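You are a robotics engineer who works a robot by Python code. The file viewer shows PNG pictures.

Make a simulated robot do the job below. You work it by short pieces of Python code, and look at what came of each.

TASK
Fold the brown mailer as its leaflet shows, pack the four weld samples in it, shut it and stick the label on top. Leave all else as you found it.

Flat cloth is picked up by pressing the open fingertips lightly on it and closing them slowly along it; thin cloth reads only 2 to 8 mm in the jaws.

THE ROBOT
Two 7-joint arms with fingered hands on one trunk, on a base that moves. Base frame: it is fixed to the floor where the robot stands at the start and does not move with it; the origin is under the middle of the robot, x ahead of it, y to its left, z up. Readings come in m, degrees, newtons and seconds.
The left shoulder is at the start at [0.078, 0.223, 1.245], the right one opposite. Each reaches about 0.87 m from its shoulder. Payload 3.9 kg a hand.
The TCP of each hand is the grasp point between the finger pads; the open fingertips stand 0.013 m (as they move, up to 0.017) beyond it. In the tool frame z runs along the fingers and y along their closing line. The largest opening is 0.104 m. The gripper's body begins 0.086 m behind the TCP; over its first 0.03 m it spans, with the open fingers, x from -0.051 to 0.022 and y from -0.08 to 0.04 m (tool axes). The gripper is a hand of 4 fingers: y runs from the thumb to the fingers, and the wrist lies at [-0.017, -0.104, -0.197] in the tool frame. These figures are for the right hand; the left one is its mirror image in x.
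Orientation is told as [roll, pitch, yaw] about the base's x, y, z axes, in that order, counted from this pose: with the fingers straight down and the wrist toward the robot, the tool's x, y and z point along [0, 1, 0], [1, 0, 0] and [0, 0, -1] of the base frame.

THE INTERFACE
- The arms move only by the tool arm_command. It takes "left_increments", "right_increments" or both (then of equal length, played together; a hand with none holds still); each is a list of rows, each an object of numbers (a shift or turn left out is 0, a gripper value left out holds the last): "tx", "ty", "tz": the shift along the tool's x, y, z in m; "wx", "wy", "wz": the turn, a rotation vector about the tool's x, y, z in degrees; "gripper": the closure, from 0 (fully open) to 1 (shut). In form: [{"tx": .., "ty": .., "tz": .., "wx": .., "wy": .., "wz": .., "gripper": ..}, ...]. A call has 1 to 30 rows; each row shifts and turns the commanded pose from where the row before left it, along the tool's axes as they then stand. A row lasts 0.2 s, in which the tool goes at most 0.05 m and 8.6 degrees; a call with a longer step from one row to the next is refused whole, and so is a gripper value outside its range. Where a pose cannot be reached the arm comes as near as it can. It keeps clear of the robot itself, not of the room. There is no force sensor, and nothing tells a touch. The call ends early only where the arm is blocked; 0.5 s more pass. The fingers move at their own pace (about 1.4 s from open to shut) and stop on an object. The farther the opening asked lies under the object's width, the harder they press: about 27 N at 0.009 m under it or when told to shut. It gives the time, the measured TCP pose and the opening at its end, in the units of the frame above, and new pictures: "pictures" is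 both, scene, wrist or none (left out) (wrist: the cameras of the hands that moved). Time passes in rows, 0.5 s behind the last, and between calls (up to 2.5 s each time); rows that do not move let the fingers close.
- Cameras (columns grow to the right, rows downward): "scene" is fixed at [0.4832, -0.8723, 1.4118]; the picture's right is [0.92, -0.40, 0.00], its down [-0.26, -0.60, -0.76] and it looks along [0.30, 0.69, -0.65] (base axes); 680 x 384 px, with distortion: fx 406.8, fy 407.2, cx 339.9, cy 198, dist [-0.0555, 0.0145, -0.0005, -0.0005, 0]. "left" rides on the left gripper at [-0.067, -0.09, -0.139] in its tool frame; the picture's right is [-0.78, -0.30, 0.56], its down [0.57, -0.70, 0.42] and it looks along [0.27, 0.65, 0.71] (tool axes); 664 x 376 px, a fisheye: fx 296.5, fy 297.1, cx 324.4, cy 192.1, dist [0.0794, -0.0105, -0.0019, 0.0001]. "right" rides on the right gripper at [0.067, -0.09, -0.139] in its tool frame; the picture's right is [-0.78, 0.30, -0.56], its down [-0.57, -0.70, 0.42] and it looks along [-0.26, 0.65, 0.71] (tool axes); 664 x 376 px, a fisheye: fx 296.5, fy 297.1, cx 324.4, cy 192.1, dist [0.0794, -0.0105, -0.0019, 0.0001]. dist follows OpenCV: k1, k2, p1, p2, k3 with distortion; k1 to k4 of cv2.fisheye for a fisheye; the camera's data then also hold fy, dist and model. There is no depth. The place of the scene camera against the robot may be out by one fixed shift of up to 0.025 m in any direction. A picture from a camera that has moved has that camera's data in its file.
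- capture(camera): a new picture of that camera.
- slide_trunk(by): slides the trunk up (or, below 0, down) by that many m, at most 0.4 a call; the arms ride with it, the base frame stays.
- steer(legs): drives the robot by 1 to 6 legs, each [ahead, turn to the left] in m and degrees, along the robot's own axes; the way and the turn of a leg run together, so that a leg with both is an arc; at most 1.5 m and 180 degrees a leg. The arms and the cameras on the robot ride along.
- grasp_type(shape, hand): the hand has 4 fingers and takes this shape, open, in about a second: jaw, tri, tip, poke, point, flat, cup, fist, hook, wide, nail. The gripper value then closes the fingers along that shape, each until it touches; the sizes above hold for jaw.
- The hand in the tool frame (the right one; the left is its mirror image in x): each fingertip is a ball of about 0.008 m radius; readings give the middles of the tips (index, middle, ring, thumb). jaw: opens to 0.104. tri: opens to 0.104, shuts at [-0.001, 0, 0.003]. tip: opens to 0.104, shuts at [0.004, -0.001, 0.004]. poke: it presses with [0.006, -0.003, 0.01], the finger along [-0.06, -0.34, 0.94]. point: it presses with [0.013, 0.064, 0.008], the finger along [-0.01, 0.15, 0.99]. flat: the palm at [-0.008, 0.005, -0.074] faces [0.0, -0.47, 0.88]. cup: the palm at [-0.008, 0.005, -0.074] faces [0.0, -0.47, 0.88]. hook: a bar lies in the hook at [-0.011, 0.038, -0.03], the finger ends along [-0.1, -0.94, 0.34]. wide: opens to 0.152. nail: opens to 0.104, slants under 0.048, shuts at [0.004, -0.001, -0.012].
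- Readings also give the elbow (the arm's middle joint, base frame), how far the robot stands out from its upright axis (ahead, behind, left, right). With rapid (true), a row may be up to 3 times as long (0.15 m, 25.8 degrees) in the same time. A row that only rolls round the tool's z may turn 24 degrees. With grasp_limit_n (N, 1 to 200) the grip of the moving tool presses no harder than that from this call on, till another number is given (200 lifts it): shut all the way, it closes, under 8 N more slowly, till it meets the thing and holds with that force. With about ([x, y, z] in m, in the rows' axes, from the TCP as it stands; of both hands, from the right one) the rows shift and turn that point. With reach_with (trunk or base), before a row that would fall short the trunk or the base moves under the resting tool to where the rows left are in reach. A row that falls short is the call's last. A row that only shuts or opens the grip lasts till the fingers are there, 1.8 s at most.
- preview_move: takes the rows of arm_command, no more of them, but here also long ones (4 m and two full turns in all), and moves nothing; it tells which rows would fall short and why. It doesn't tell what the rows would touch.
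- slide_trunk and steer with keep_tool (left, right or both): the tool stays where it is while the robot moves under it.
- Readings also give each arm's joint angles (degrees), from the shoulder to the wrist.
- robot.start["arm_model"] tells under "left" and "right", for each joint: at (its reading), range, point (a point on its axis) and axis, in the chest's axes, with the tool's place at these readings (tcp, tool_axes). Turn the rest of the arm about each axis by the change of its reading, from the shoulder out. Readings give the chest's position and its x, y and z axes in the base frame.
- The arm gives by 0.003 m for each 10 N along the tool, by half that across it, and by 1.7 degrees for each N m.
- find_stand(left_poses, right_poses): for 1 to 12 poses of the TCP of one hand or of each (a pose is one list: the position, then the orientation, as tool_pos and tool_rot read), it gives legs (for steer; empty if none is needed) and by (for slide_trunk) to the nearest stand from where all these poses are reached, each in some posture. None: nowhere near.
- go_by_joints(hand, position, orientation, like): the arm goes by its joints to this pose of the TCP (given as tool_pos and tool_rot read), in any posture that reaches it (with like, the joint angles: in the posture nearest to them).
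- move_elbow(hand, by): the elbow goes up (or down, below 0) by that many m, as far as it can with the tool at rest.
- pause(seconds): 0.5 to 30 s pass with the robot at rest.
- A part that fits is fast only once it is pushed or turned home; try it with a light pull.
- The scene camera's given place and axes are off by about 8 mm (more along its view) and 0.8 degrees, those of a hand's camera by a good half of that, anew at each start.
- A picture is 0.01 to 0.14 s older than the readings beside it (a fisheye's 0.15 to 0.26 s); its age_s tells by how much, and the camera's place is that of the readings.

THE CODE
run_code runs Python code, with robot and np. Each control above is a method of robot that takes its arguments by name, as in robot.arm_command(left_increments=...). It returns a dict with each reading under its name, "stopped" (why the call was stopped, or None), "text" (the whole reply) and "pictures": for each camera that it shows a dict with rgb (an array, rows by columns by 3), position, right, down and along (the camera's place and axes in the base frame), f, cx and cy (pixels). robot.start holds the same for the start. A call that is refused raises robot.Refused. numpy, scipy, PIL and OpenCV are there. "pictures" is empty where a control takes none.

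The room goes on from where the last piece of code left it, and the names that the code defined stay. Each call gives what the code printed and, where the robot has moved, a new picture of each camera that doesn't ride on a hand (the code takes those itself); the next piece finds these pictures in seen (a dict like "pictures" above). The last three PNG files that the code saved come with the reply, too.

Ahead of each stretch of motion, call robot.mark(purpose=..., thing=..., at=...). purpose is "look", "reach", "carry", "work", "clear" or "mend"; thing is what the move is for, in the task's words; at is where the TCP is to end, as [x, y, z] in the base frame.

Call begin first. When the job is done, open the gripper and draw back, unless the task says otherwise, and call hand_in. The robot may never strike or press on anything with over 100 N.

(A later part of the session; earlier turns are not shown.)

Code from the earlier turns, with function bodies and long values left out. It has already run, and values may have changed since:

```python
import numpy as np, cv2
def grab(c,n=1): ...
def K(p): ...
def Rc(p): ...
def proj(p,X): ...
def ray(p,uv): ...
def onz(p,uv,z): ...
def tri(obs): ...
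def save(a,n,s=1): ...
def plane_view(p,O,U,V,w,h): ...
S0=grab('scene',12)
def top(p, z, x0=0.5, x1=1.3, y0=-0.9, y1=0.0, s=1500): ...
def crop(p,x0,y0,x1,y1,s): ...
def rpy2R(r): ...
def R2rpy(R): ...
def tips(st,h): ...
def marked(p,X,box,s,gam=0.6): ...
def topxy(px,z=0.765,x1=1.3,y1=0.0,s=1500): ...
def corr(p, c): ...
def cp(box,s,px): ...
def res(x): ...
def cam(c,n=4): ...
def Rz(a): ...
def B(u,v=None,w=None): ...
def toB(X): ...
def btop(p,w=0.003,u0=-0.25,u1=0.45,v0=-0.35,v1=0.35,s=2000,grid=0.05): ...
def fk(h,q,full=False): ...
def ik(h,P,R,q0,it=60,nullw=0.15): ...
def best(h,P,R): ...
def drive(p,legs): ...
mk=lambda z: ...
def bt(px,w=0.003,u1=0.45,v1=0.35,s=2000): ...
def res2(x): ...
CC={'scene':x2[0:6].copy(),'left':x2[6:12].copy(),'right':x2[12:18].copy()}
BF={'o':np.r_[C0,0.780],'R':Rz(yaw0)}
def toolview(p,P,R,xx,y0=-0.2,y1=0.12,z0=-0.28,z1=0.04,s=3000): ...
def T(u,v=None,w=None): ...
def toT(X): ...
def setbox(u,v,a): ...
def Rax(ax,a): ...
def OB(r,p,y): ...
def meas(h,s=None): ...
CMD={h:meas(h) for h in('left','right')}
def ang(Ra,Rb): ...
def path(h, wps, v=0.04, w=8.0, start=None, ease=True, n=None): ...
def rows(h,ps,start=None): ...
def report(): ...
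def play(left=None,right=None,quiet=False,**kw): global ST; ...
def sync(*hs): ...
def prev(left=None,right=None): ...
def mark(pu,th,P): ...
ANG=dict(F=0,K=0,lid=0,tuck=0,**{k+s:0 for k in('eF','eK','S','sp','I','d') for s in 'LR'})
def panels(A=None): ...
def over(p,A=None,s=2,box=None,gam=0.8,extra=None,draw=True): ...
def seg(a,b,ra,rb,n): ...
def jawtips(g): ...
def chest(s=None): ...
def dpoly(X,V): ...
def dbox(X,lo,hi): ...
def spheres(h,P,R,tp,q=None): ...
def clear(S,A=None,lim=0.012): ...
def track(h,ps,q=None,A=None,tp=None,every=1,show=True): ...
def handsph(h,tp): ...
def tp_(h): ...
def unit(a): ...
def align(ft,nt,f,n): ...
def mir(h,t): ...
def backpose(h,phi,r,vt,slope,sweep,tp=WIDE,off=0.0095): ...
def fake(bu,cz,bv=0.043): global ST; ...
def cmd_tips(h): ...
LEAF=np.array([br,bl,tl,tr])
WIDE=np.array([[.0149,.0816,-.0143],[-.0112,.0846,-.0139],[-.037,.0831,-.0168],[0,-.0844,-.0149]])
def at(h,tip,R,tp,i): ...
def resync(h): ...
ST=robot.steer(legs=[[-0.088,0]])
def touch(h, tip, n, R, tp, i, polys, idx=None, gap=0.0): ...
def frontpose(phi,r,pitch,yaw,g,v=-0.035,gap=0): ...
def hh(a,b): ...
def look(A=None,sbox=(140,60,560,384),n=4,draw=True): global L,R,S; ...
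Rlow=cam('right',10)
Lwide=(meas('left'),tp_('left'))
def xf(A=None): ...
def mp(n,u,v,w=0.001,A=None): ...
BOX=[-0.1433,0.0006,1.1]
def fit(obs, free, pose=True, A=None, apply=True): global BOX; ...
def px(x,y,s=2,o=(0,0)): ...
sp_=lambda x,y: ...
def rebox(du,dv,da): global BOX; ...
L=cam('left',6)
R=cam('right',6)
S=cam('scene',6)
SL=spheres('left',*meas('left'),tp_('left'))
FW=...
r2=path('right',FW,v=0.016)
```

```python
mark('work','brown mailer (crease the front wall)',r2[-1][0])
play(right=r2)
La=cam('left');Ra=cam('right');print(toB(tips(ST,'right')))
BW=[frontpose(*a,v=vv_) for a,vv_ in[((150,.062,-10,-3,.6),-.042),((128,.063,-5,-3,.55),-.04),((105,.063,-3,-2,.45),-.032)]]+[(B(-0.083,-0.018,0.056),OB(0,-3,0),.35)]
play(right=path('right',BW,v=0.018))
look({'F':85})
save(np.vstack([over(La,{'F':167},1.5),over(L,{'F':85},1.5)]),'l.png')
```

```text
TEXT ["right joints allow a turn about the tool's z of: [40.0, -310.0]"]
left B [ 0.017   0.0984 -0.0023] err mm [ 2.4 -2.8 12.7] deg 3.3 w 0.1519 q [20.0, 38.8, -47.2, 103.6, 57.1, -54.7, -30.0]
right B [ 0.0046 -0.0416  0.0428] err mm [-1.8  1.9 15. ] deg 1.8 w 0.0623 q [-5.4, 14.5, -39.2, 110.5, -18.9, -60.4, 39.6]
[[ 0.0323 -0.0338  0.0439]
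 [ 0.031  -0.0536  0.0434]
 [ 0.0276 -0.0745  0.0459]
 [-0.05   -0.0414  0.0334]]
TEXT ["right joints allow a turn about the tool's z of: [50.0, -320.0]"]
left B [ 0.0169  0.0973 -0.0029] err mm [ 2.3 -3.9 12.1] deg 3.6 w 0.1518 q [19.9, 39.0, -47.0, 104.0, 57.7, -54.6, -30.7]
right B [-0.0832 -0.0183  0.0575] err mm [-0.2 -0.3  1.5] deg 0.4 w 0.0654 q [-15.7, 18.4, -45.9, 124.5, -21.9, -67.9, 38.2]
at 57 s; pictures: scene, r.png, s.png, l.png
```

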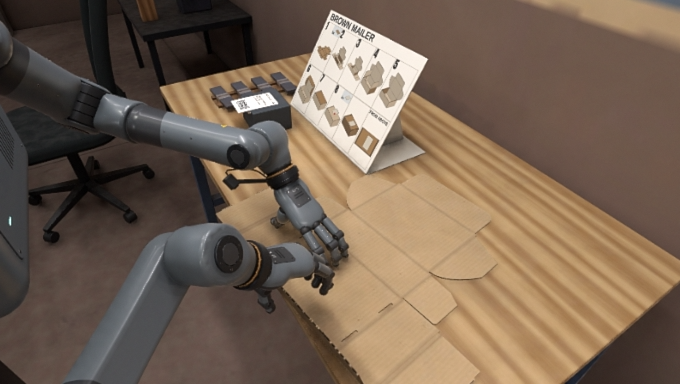

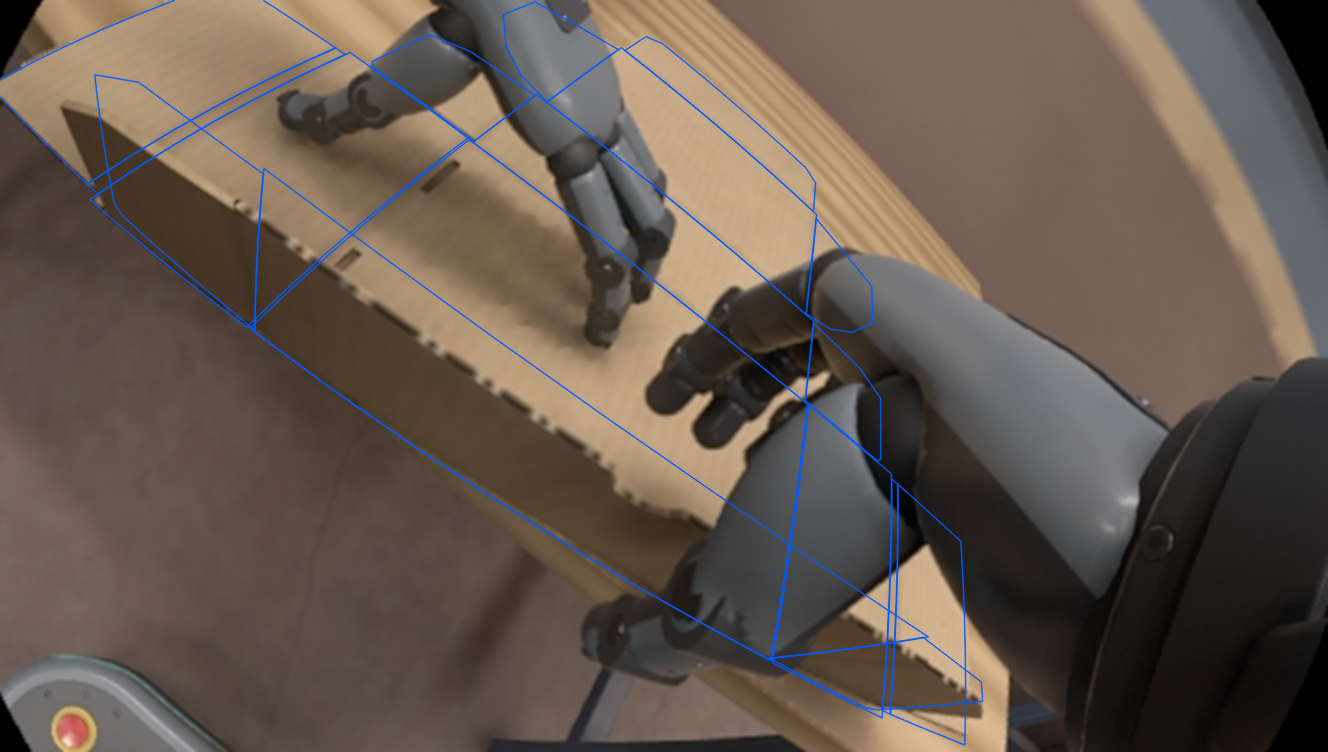

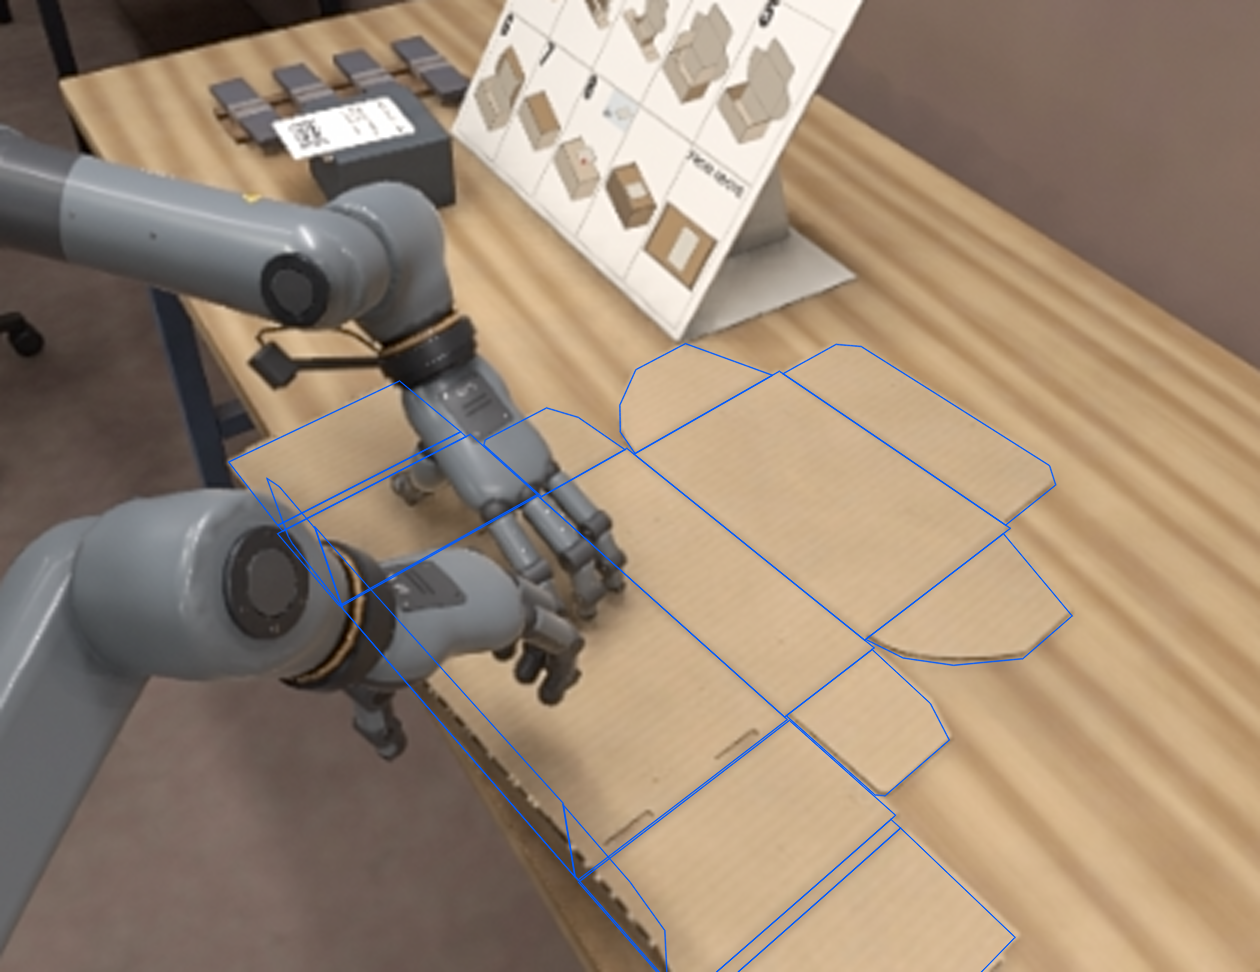

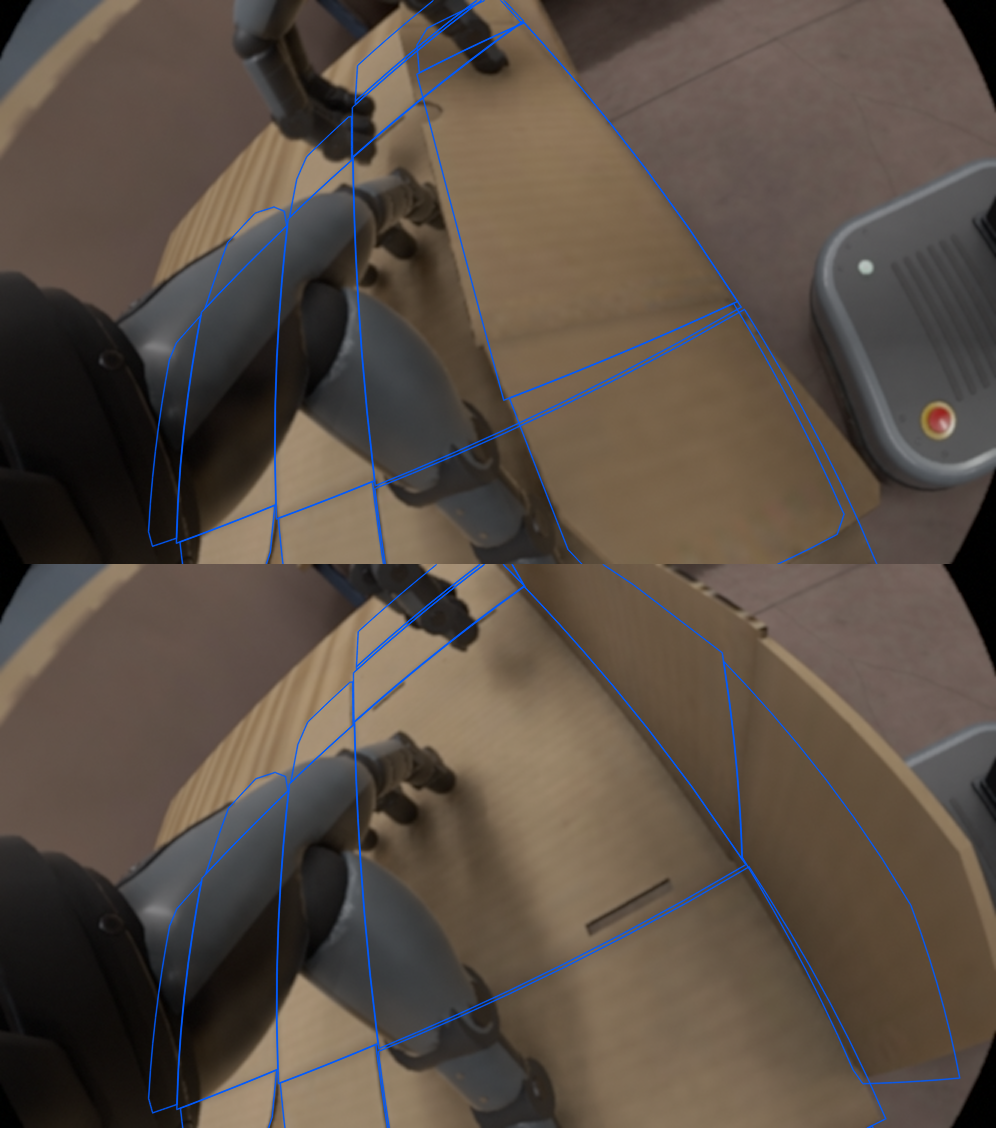

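```python
fit([(La,px(480,343,1.5),'F',-.162,.12,.0),(La,px(441,110,1.5),'F',-.151,0,.0)],['F'],pose=False,A={'F':145},apply=False)
fit([(R,px(238,204),'F',-.162,.12,.001),(L,px(762,631-564,1.5),'F',-.162,.12,.001),(R,px(64,104),'eFL',-.144,.194,.001),(L,px(966,847-564,1.5),'eFL',-.156,.17,.001)],['F','eFL'],pose=False)
print(clear(spheres('right',*meas('right'),tp_('right')),lim=0.03))
save(over(Ra,{'F':145},2),'a.png')
a=toolview(Rlow,*Lwide[0],0.0,-0.14,0.12,-0.2,0.03,4500);save(a,'b.png')
```

```text
box [-0.1159  0.0007  7.4067] {'F': 141.4} res [ 4.1  1.7  5.5 -1.2]
box [-0.1159  0.0007  7.4069] {'F': 78.2, 'eFL': -2.6} res [-1.6 -6.3  2.   0.6 -3.3 -2.1  5.7  8.2]
F:17(#43)
at 57 s; pictures: a.png, b.png
```

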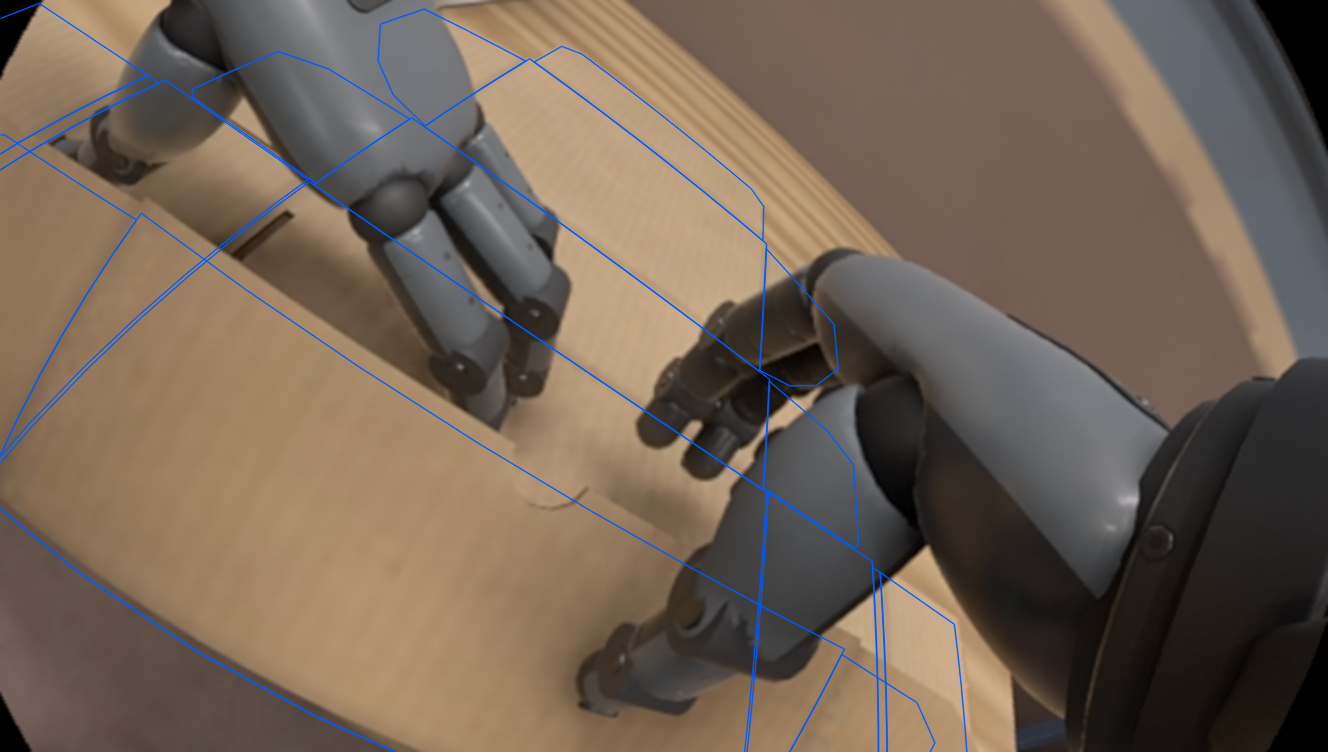

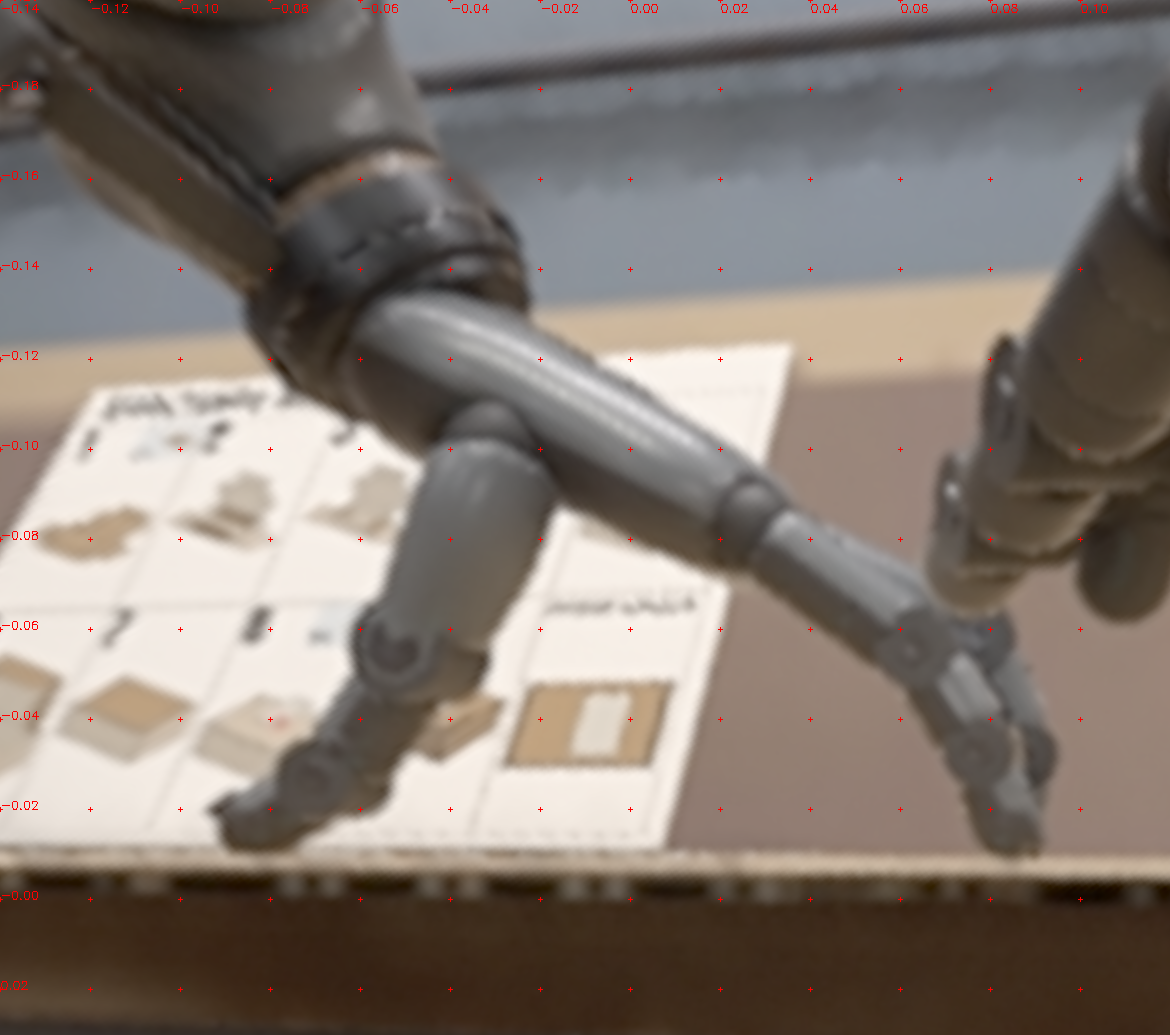

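```python
ANG.update(F=78.,eFL=1.,eFR=1.)
# better finger curve for the model
Pg=mp('F',-.0805-.054,-0.022);Rg=OB(0,-12,0)
mark('reach','brown mailer (front wall)',Pg)
play(right=path('right',[(Pg,Rg,0.6)],v=0.01)+[(Pg,Rg,1.0)]*3,grasp_limit_n=30)
print(ST['right_fingertips']);print(toB(tips(ST,'right')))
look()
Sc=corr(S0,CC['scene'])
for nm,p_,z_ in[('base FR',(733,897),0),('base BR',(1120,803),0),('base FL',(586,690),0)]:
    print(nm,toT(onz(Sc,cp((190,55),11,p_),0.78+z_)))
for nm,s_,r_ in[('top FR',(690,655),(292,137)),('base FR',(733,897),(222,164))]:
    X,e=tri([(Sc,cp((190,55),11,s_)),(Rlow,px(*r_))]);print(nm,toT(X),e)
```

```text
TEXT ["right joints allow a turn about the tool's z of: [40.0, -330.0]"]
left B [ 0.0169  0.0973 -0.0031] err mm [ 2.3 -3.9 11.9] deg 3.7 w 0.1519 q [19.8, 39.0, -47.0, 104.0, 57.8, -54.6, -30.8]
right B [-0.091  -0.0206  0.0556] err mm [0.7 1.4 1.8] deg 0.2 w 0.0002 q [-22.4, 21.6, -46.6, 124.2, -32.6, -54.6, 44.3]
[[0.0071, 0.0038, 0.004], [-0.0117, 0.0039, 0.0045], [-0.0297, 0.0033, 0.0007], [0.0, -0.01, 0.0028]]
[[-0.0865 -0.0135  0.0525]
 [-0.0862 -0.0323  0.052 ]
 [-0.0876 -0.0503  0.0555]
 [-0.1002 -0.0206  0.0508]]
base FR [[-0.0247  0.5271  0.    ]]
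base BR [[0.0793 0.5159 0.    ]]
base FL [[-0.017   0.6442  0.    ]]
top FR [-0.0292  0.5279  0.0713] [array([-1.1, -0.4]), array([0.6, 1.3])]
base FR [-0.0371  0.5562 -0.0032] [array([-8.1, -2.5]), array([5.6, 9.3])]
at 61 s; pictures: scene, l.png, r.png, s.png
```

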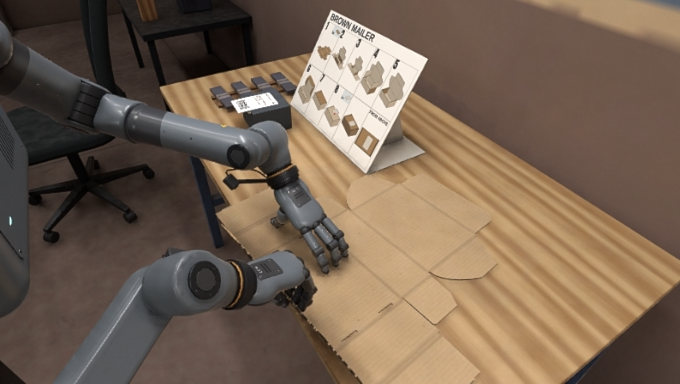

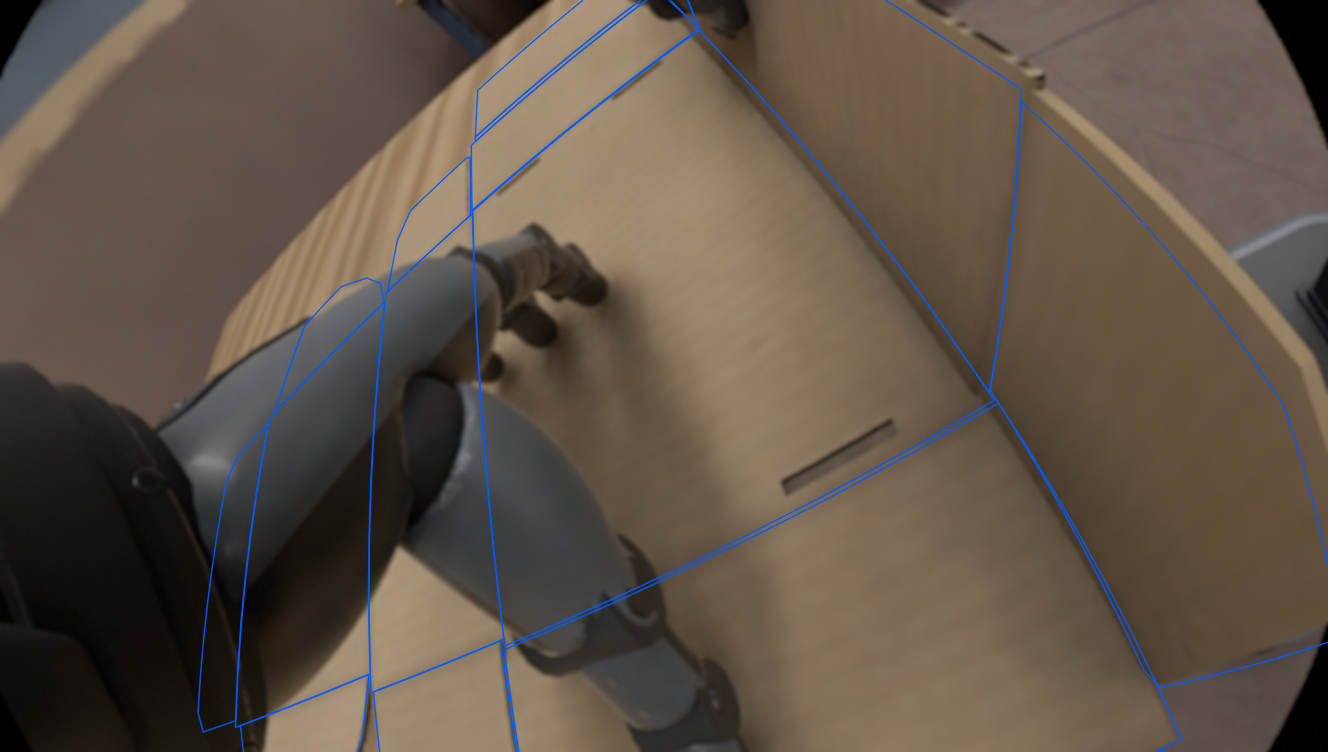

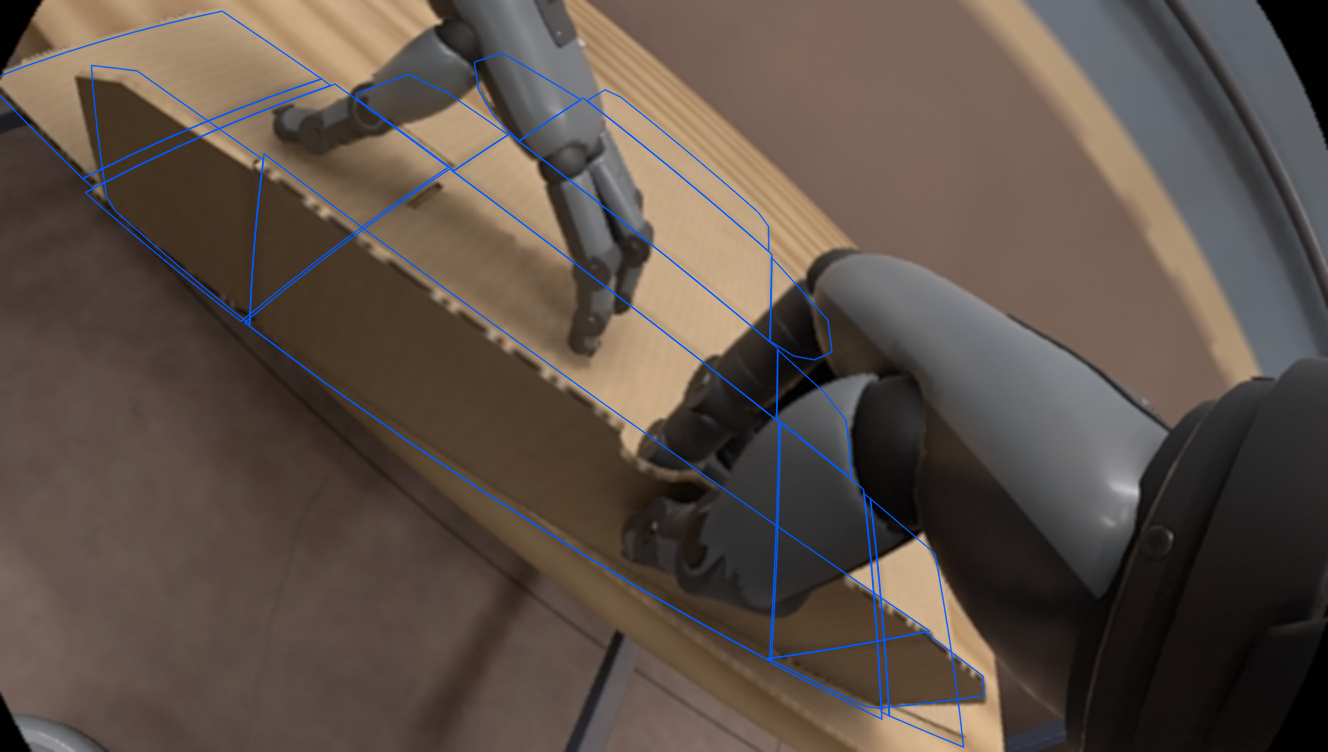

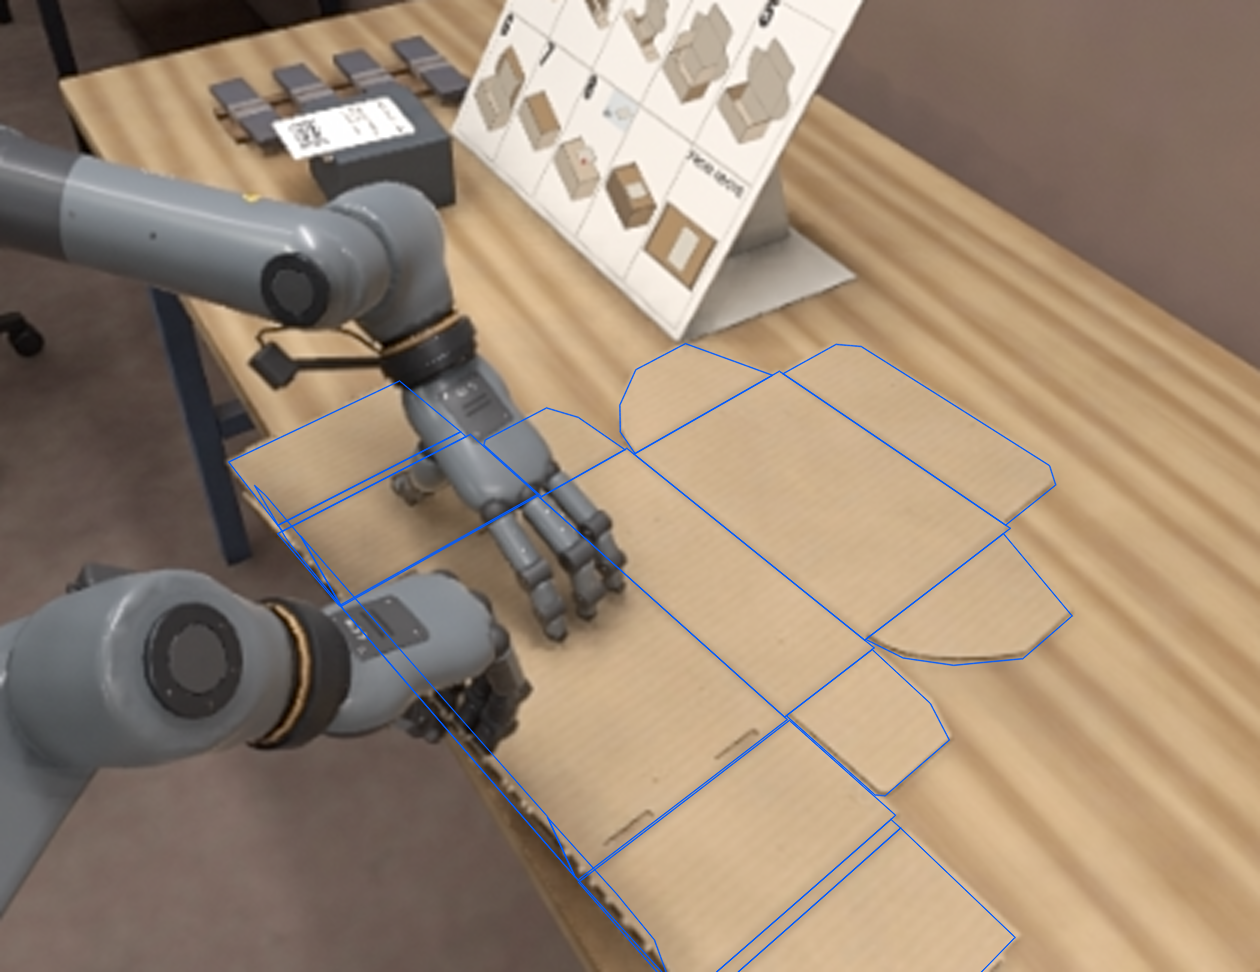

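```python
HW=0.003;MW=0.0015
def xf(A=None):
    A={**ANG,**(A or {})};o={}
    def ch(par,pt,ax,a,hw=HW):
        R,t=par;Ri=cv2.Rodrigues(np.array(ax,float)*np.radians(a))[0];pt=np.array([*pt,hw]);return (R@Ri,R@(pt-Ri@pt)+t)
    I=(np.eye(3),np.zeros(3))
    I=ch(I,(-.0805,0),(0,1,0),A.get('tilt',0));I=(I[0],I[1]+[0,0,A.get('H',0)/1000]);o['floor']=I
    o['F']=ch(I,(-.0805,0),(0,1,0),A['F']);o['K']=ch(I,(.0805,0),(0,-1,0),A['K']);o['lid']=ch(o['K'],(.162,0),(0,-1,0),A['lid']);o['tuck']=ch(o['lid'],(.316,0),(0,-1,0),A['tuck'])
    for n,s in(('L',1),('R',-1)):
        o['eF'+n]=ch(o['F'],(0,s*.119),(s,0,0),A['eF'+n]);o['eK'+n]=ch(o['K'],(0,s*.119),(s,0,0),A['eK'+n])
        o['S'+n]=ch(I,(0,s*.1235),(s,0,0),A['S'+n]);o['sp'+n]=ch(o['S'+n],(0,s*.206),(s,0,0),A['sp'+n],MW);o['I'+n]=ch(o['sp'+n],(0,s*.213),(s,0,0),A['I'+n],MW);o['d'+n]=ch(o['lid'],(0,s*.111),(s,0,0),A['d'+n])
    return o
OUT={'floor':[(-.0805,-.1223),(-.0805,.1223),(.0805,.1223),(.0805,-.1223)],'F':[(-.0805,-.12),(-.0805,.12),(-.162,.12),(-.162,-.12)],'K':[(.0805,-.12),(.0805,.12),(.162,.12),(.162,-.12)],
'lid':[(.162,-.112),(.162,.112),(.316,.112),(.316,-.112)],'tuck':[(.316,-.108),(.316,.108),(.378,.107),(.392,.092),(.392,-.092),(.378,-.107)]}
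for n,s in(('L',1),('R',-1)):
    for k,e in(('eF',-1),('eK',1)): OUT[k+n]=[(e*a,s*b) for a,b in[(.082,.12),(.082,.19),(.086,.194),(.144,.194),(.156,.17),(.159,.12)]]
    OUT['S'+n]=[(-.081,s*.1235),(.081,s*.1235),(.081,s*.206),(-.081,s*.206)];OUT['sp'+n]=[(-.077,s*.206),(.077,s*.206),(.077,s*.213),(-.077,s*.213)]
    OUT['I'+n]=[(-.077,s*.213),(.077,s*.213),(.074,s*.293),(-.074,s*.293)];OUT['d'+n]=[(a,s*b) for a,b in[(.163,.112),(.17,.137),(.19,.161),(.228,.186),(.282,.186),(.308,.112)]]
def panels(A=None):
    X=xf(A);return {n:B(np.array([[*p,MW] for p in v])@X[n][0].T+X[n][1]) for n,v in OUT.items()}
ANG.update(tilt=0.,H=0.,F=77.)
def clear(S,A=None,lim=0.012):
    X,r=S[:,:3],S[:,3];o={}
    for n,V in panels(A).items(): d=dpoly(X,V)-r-.0005;o[n]=(d.min(),d.argmin())
    for n,d in(('table',dbox(X,[-.195,-.37,-.03],[.6,1,0])),('leaf',np.minimum(dpoly(X,LEAF),dbox(X,[.135,.222,0],[.325,.65,.005]))-.005),('printer',dbox(X,[-.07,.512,0],[.095,.65,.08]))): d=d-r;o[n]=(d.min(),d.argmin())
    return ' '.join('%s:%d(#%d)'%(k,round(v[0]*1000),v[1]) for k,v in o.items() if v[0]<lim)
FT=unit([0,.63,.78]);NT=unit([0,-.78,.63])
def side(h,roll,dip,az,ft=FT,nt=NT):
    # fingers point at the box from the hand's own side; roll 0 palm up, 90 palm to the robot, 180 palm down
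    s=1 if h=='left' else -1;d,a,r=np.radians([dip,az,roll]);f=np.array([np.cos(d)*np.sin(a),-s*np.cos(d)*np.cos(a),-np.sin(d)])
    up=unit(np.array([0,0,1.])-f*f[2]);fr=s*np.cross(f,up)
    return BF['R']@align(ft,nt,f,np.cos(r)*up+np.sin(r)*fr)
relR=(toB(CMD['right'][0]),BF['R'].T@CMD['right'][1]);BOX0=list(BOX)
l0=[(CMD['left'][0]+[0,0,0.022],OB(0,0,-84),0,0.012)]
BOX=[-0.143,0.0,-0.8];setbox(*BOX)
l0+=[at('left',B(0.11,0.16,0.085),side('left',150,45,8),WIDE,1),at('left',B(0.125,0.235,0.11),side('left',95,30,5),WIDE,1),at('left',B(0.115,0.235,0.085),side('left',45,30,0),WIDE,1),at('left',B(0.108,0.225,0.03),side('left',0,33,0),WIDE,1)]
l1=path('left',l0)
Rw=BF['R']@relR[1]
r1=[(*CMD['right'],1.0)]*10
r1+=path('right',[(0.5*(CMD['right'][0]+B(relR[0]))+[0,0,0.03],None,1.0),(B(relR[0])+[0,0,0.11],Rw,1.0)],v=0.015,w=2)
print(len(l1),len(r1))
Al=[dict(H=110*np.clip((i-10)/9,0,1),tilt=26*np.clip((i-10)/9,0,1),K=8*np.clip((i-10)/9,0,1),lid=15*np.clip((i-10)/9,0,1),F=77-26*np.clip((i-10)/9,0,1)) for i in range(len(l1))]
track('left',l1,tp=WIDE,A=Al,every=2);prev(l1,r1)
```

```text
27 19
0 [ 0.027  0.103 -0.01 ] [ 21.  39. -48. 103.  57. -56. -29.] e0.000 m41 floor:-7(#7) K:-8(#33) SL:-1(#46) table:-9(#20)
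2 [0.028 0.108 0.014] [ 20.  41. -45. 106.  62. -56. -29.] e0.000 m38 
4 [0.046 0.185 0.052] [ 19.  49. -34. 103.  82. -62. -31.] e0.000 m40 
6 [0.053 0.231 0.081] [ 20.  52. -27.  97.  95. -68. -27.] e0.000 m46 
8 [0.052 0.246 0.101] [ 20.  53. -24.  93. 102. -72. -19.] e0.000 m43 
10 [0.049 0.257 0.118] [ 19.  53. -21.  89. 108. -75. -10.] e0.000 m39 
12 [0.047 0.262 0.131] [ 18.  53. -18.  87. 112. -77.  -0.] e0.000 m38 
14 [0.048 0.261 0.141] [ 17.  53. -17.  86. 114. -78.  13.] e0.000 m36 
16 [0.054 0.255 0.151] [ 18.  53. -17.  85. 114. -79.  27.] e0.000 m35 
18 [0.063 0.247 0.157] [ 19.  52. -18.  84. 115. -80.  42.] e0.000 m34 
20 [0.074 0.239 0.158] [ 20.  51. -19.  84. 115. -80.  56.] e0.000 m34 
22 [0.087 0.232 0.149] [ 20.  50. -20.  83. 114. -79.  71.] e0.000 m36 
24 [0.105 0.225 0.132] [ 22.  48. -22.  80. 112. -77.  85.] e0.000 m37 
26 [0.119 0.22  0.116] [ 24.  46. -23.  77. 110. -77.  94.] e0.000 m38 
27 rows: every row is in reach
left fingertips at the last pose, as now bent (base frame): [[0.725, -0.196, 0.812], [0.7, -0.201, 0.811], [0.674, -0.201, 0.811], [0.708, -0.18, 0.977]]
right fingertips at the last pose, as now bent (base frame): [[0.542, -0.468, 0.94], [0.545, -0.485, 0.941], [0.547, -0.504, 0.943], [0.53, -0.477, 0.94]]
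at 61 s; pictures: scene
```

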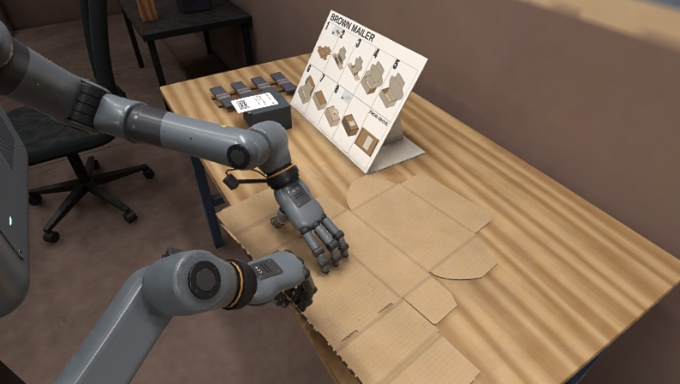

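```python
mark('carry','brown mailer (lift the front to open a gap under the back wall)',r1[-1][0])
play(l1,r1);print(toB(tips(ST,'left')))
look(Al[-1],draw=False)
```

```text
TEXT ["left joints allow a turn about the tool's z of: [130.0, -40.0]", "right joints allow a turn about the tool's z of: [60.0, 0.0]"]
left B [0.1201 0.2221 0.1154] err mm [ 0.9  2.2 -0.2] deg 0.2 w 0.1518 q [27.5, 52.2, -32.6, 76.8, 119.2, -71.7, 91.5]
right B [-0.0918 -0.0223  0.1625] err mm [-0.1 -0.3 -1.3] deg 0.2 w 0.0002 q [-3.1, 33.5, -64.3, 141.4, -33.4, -88.9, 63.1]
[[0.1346 0.2271 0.0324]
 [0.1094 0.226  0.0309]
 [0.083  0.2299 0.031 ]
 [0.1213 0.2465 0.1972]]
at 68 s; pictures: scene, l.png, r.png, s.png
```

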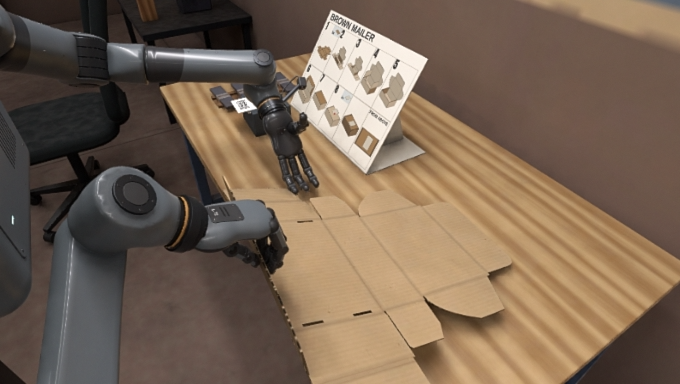

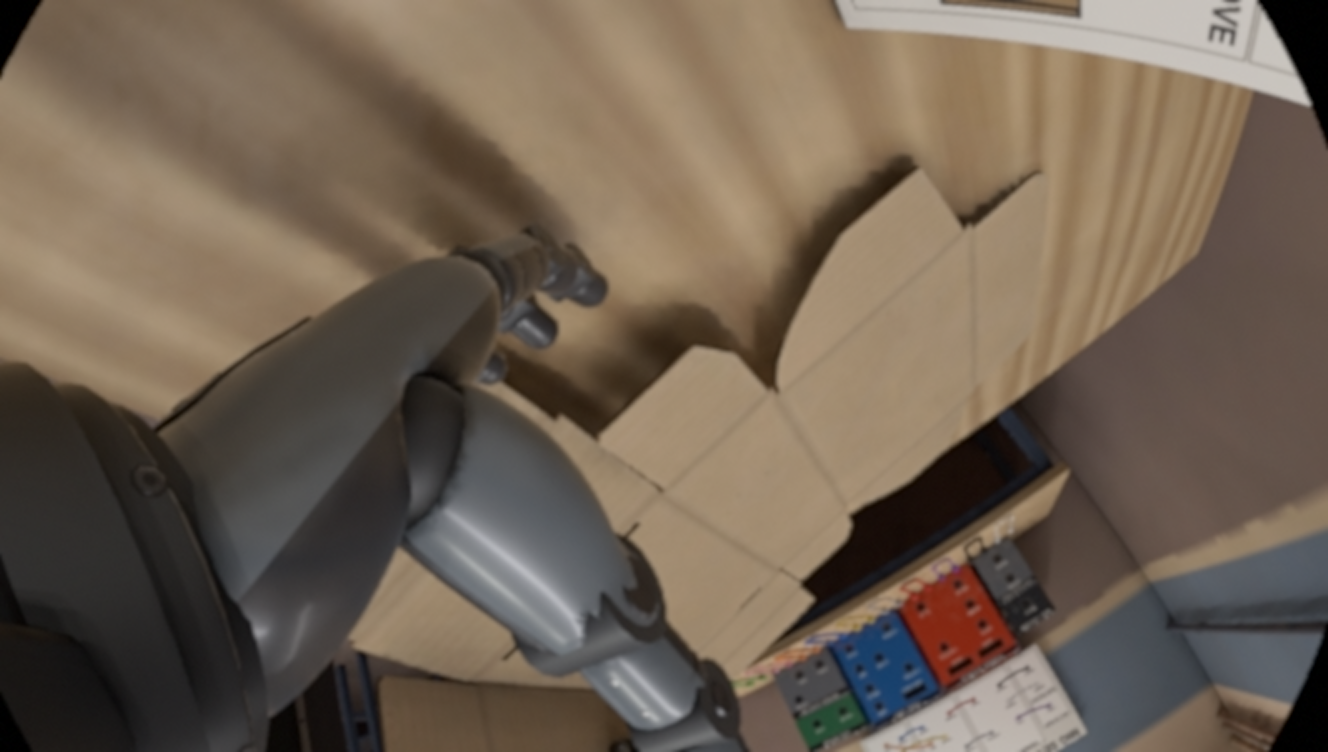

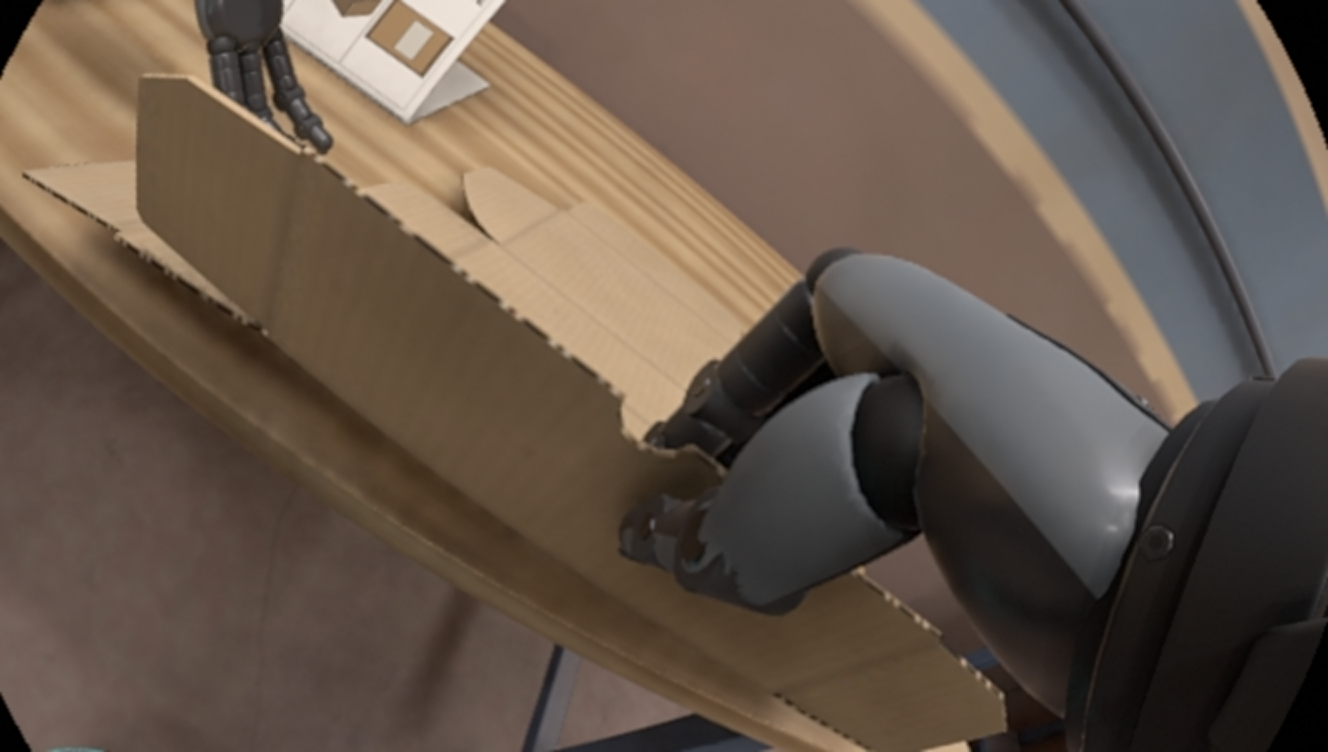

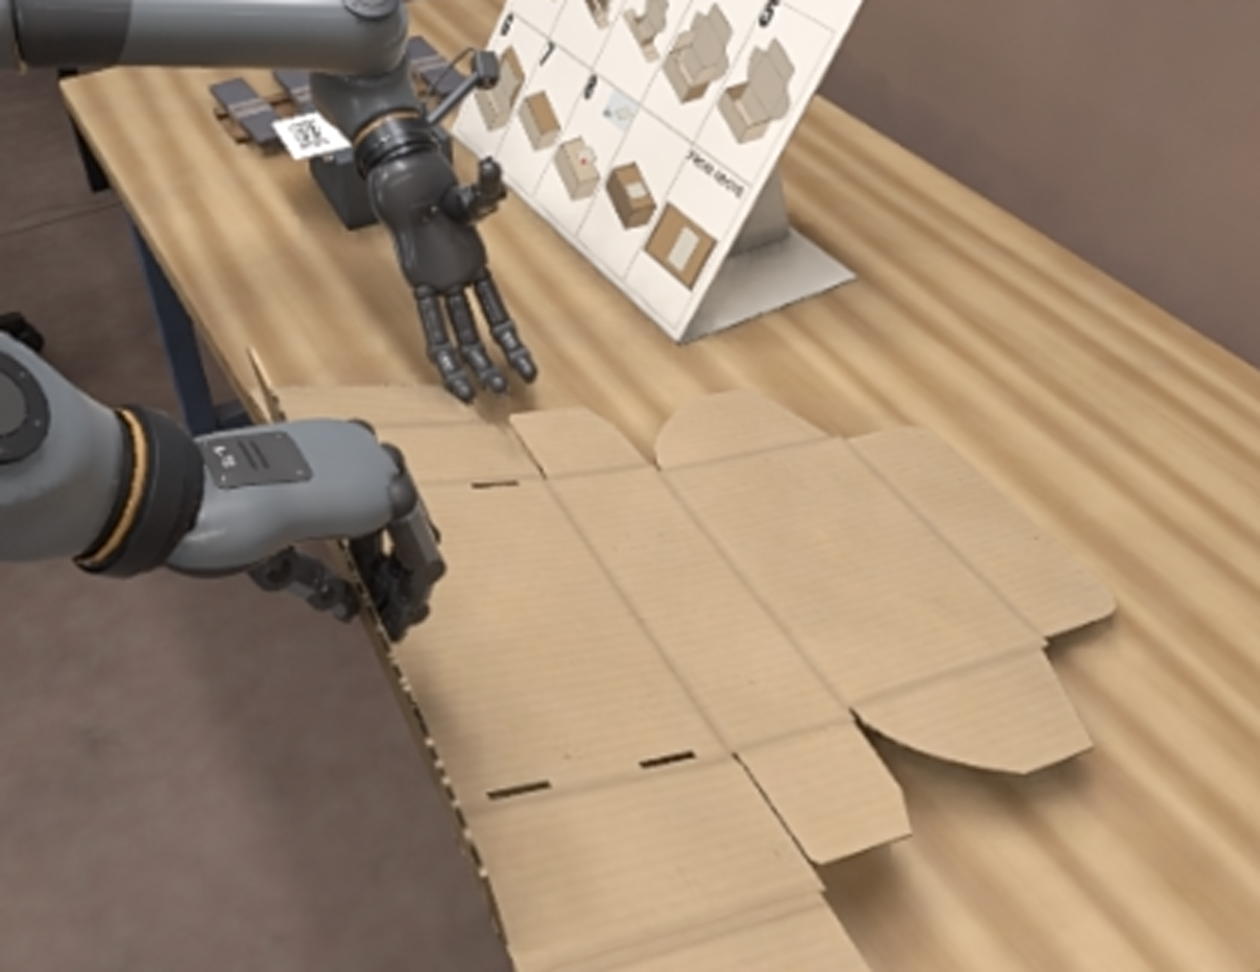

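```python
def xf(A=None):
    A={**ANG,**(A or {})};o={}
    def ch(par,pt,ax,a,hw=HW):
        R,t=par;Ri=cv2.Rodrigues(np.array(ax,float)*np.radians(a))[0];pt=np.array([*pt,hw]);return (R@Ri,R@(pt-Ri@pt)+t)
    I=(np.eye(3),np.zeros(3))
    I=ch(I,(-.0805,0),(0,1,0),A.get('tilt',0));I=ch(I,(0,0),(1,0,0),A.get('roll',0));I=(I[0],I[1]+[0,0,A.get('H',0)/1000]);o['floor']=I
    o['F']=ch(I,(-.0805,0),(0,1,0),A['F']);o['K']=ch(I,(.0805,0),(0,-1,0),A['K']);o['lid']=ch(o['K'],(.162,0),(0,-1,0),A['lid']);o['tuck']=ch(o['lid'],(.316,0),(0,-1,0),A['tuck'])
    for n,s in(('L',1),('R',-1)):
        o['eF'+n]=ch(o['F'],(0,s*.119),(s,0,0),A['eF'+n]);o['eK'+n]=ch(o['K'],(0,s*.119),(s,0,0),A['eK'+n])
        o['S'+n]=ch(I,(0,s*.1235),(s,0,0),A['S'+n]);o['sp'+n]=ch(o['S'+n],(0,s*.206),(s,0,0),A['sp'+n],MW);o['I'+n]=ch(o['sp'+n],(0,s*.213),(s,0,0),A['I'+n],MW);o['d'+n]=ch(o['lid'],(0,s*.111),(s,0,0),A['d'+n])
    return o
ANG['roll']=0.
ob=[(S,sp_(488,796),'floor',-.0585,-.1165),(S,sp_(549,786),'floor',-.0255,-.1165),(S,sp_(641,764),'floor',.0255,-.1165),(S,sp_(693,754),'floor',.0585,-.1165),(S,sp_(472,486),'floor',.0255,.1165),(S,sp_(518,483),'floor',.0585,.1165),
(S,sp_(851,709),'lid',.162,-.113),(S,sp_(657,467),'lid',.162,.113),(S,sp_(1044,642),'lid',.316,-.110),(S,sp_(846,439),'lid',.316,.110),(S,sp_(1091,746),'dR',.282,-.186),(S,sp_(911,833),'eKR',.144,-.194),(S,sp_(512,414),'eKL',.083,.193),(S,sp_(1115,606),'tuck',.38,-.107),
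(L,px(662,490),'floor',.081,.122),(L,px(778,391),'lid',.162,.113),(L,px(968,226),'lid',.316,.110),(L,px(917,168),'dL',.282,.186),(L,px(695,346),'eKL',.144,.194),(L,px(600,438),'eKL',.083,.193),(L,px(1040,174),'tuck',.38,.107),(L,px(849,514),'lid',.162,-.113),(L,px(783,571),'floor',.081,-.122),(L,px(561,415),'SL',.081,.206),
(R,px(24,175),'IL',-.074,.293),(R,px(268,333),'floor',-.081,.122),(R,px(305,151),'F',-.162,.12),(R,px(141,76),'eFL',-.144,.194),(R,px(117,236),'SL',-.081,.206),(R,px(862,570),'F',-.162,-.12)][:-1]
fit(ob,['H','tilt','roll','K','lid','tuck','F','eKL','eKR','dL','dR','SL','IL'],A=Al[-1])
look();Pn=panels();print(toT(Pn['eKL']),toT(Pn['SL']),toT(Pn['IL']),toT(Pn['tuck']),toT(Pn['dL']),toT(tips(ST,'left')))
```

```text
box [-0.1495 -0.0148 -7.5066] {'H': 107.7, 'tilt': 17.8, 'roll': -3.3, 'K': 5.6, 'lid': 1.8, 'tuck': 6.3, 'F': 66.9, 'eKL': 0.6, 'eKR': -2.8, 'dL': 0.9, 'dR': -0.5, 'SL': -9.2, 'IL': -4.9} res [ 0.7 -0.5  1.2 -1.3  0.5 -0.1  1.2 -0.4  0.5  0.4  0.7  0.5 -0.2 -0.8  0.9  0.9  0.6  0.  -1.4  0.3  1.   0.6  0.3  0.2 -0.9  0.9  0.9  1.  -0.3  0.  -0.5
  2.7  0.2  0.1  0.3 -0.5  0.9  0.1 -1.7  0.9  0.4 -0.1 -1.2 -3.2 -1.3  0.1  1.3 -0.2 -0.5 -0.1 -1.3  0.7 -1.8 -0.7  2.  -0.2 -0.1  0.4]
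[[-0.0627  0.0945  0.0532]
 [-0.0546  0.164   0.05  ]
 [-0.0503  0.1674  0.049 ]
 [ 0.006   0.1604  0.0367]
 [ 0.0148  0.1351  0.0353]
 [ 0.012   0.0851  0.0369]] [[-0.2164  0.118   0.1027]
 [-0.0634  0.0979  0.0532]
 [-0.0583  0.1784  0.0362]
 [-0.2113  0.1986  0.0856]] [[-0.2071  0.2049  0.0829]
 [-0.0617  0.1857  0.0359]
 [-0.0618  0.2627  0.014 ]
 [-0.2015  0.2812  0.0592]] [[ 0.1397 -0.1601  0.0211]
 [ 0.1641  0.0541  0.0091]
 [ 0.2254  0.0459  0.0047]
 [ 0.2376  0.0294  0.0046]
 [ 0.2168 -0.1531  0.0148]
 [ 0.2012 -0.1664  0.0166]] [[0.015  0.0767 0.0365]
 [0.0247 0.1006 0.0343]
 [0.047  0.122  0.0297]
 [0.087  0.1422 0.0218]
 [0.1397 0.1357 0.0121]
 [0.1566 0.0591 0.0104]] [[-0.0052  0.2252  0.0324]
 [-0.0304  0.2245  0.0309]
 [-0.0568  0.2287  0.031 ]
 [-0.0183  0.2448  0.1972]]
at 68 s; pictures: l.png, r.png, s.png
```

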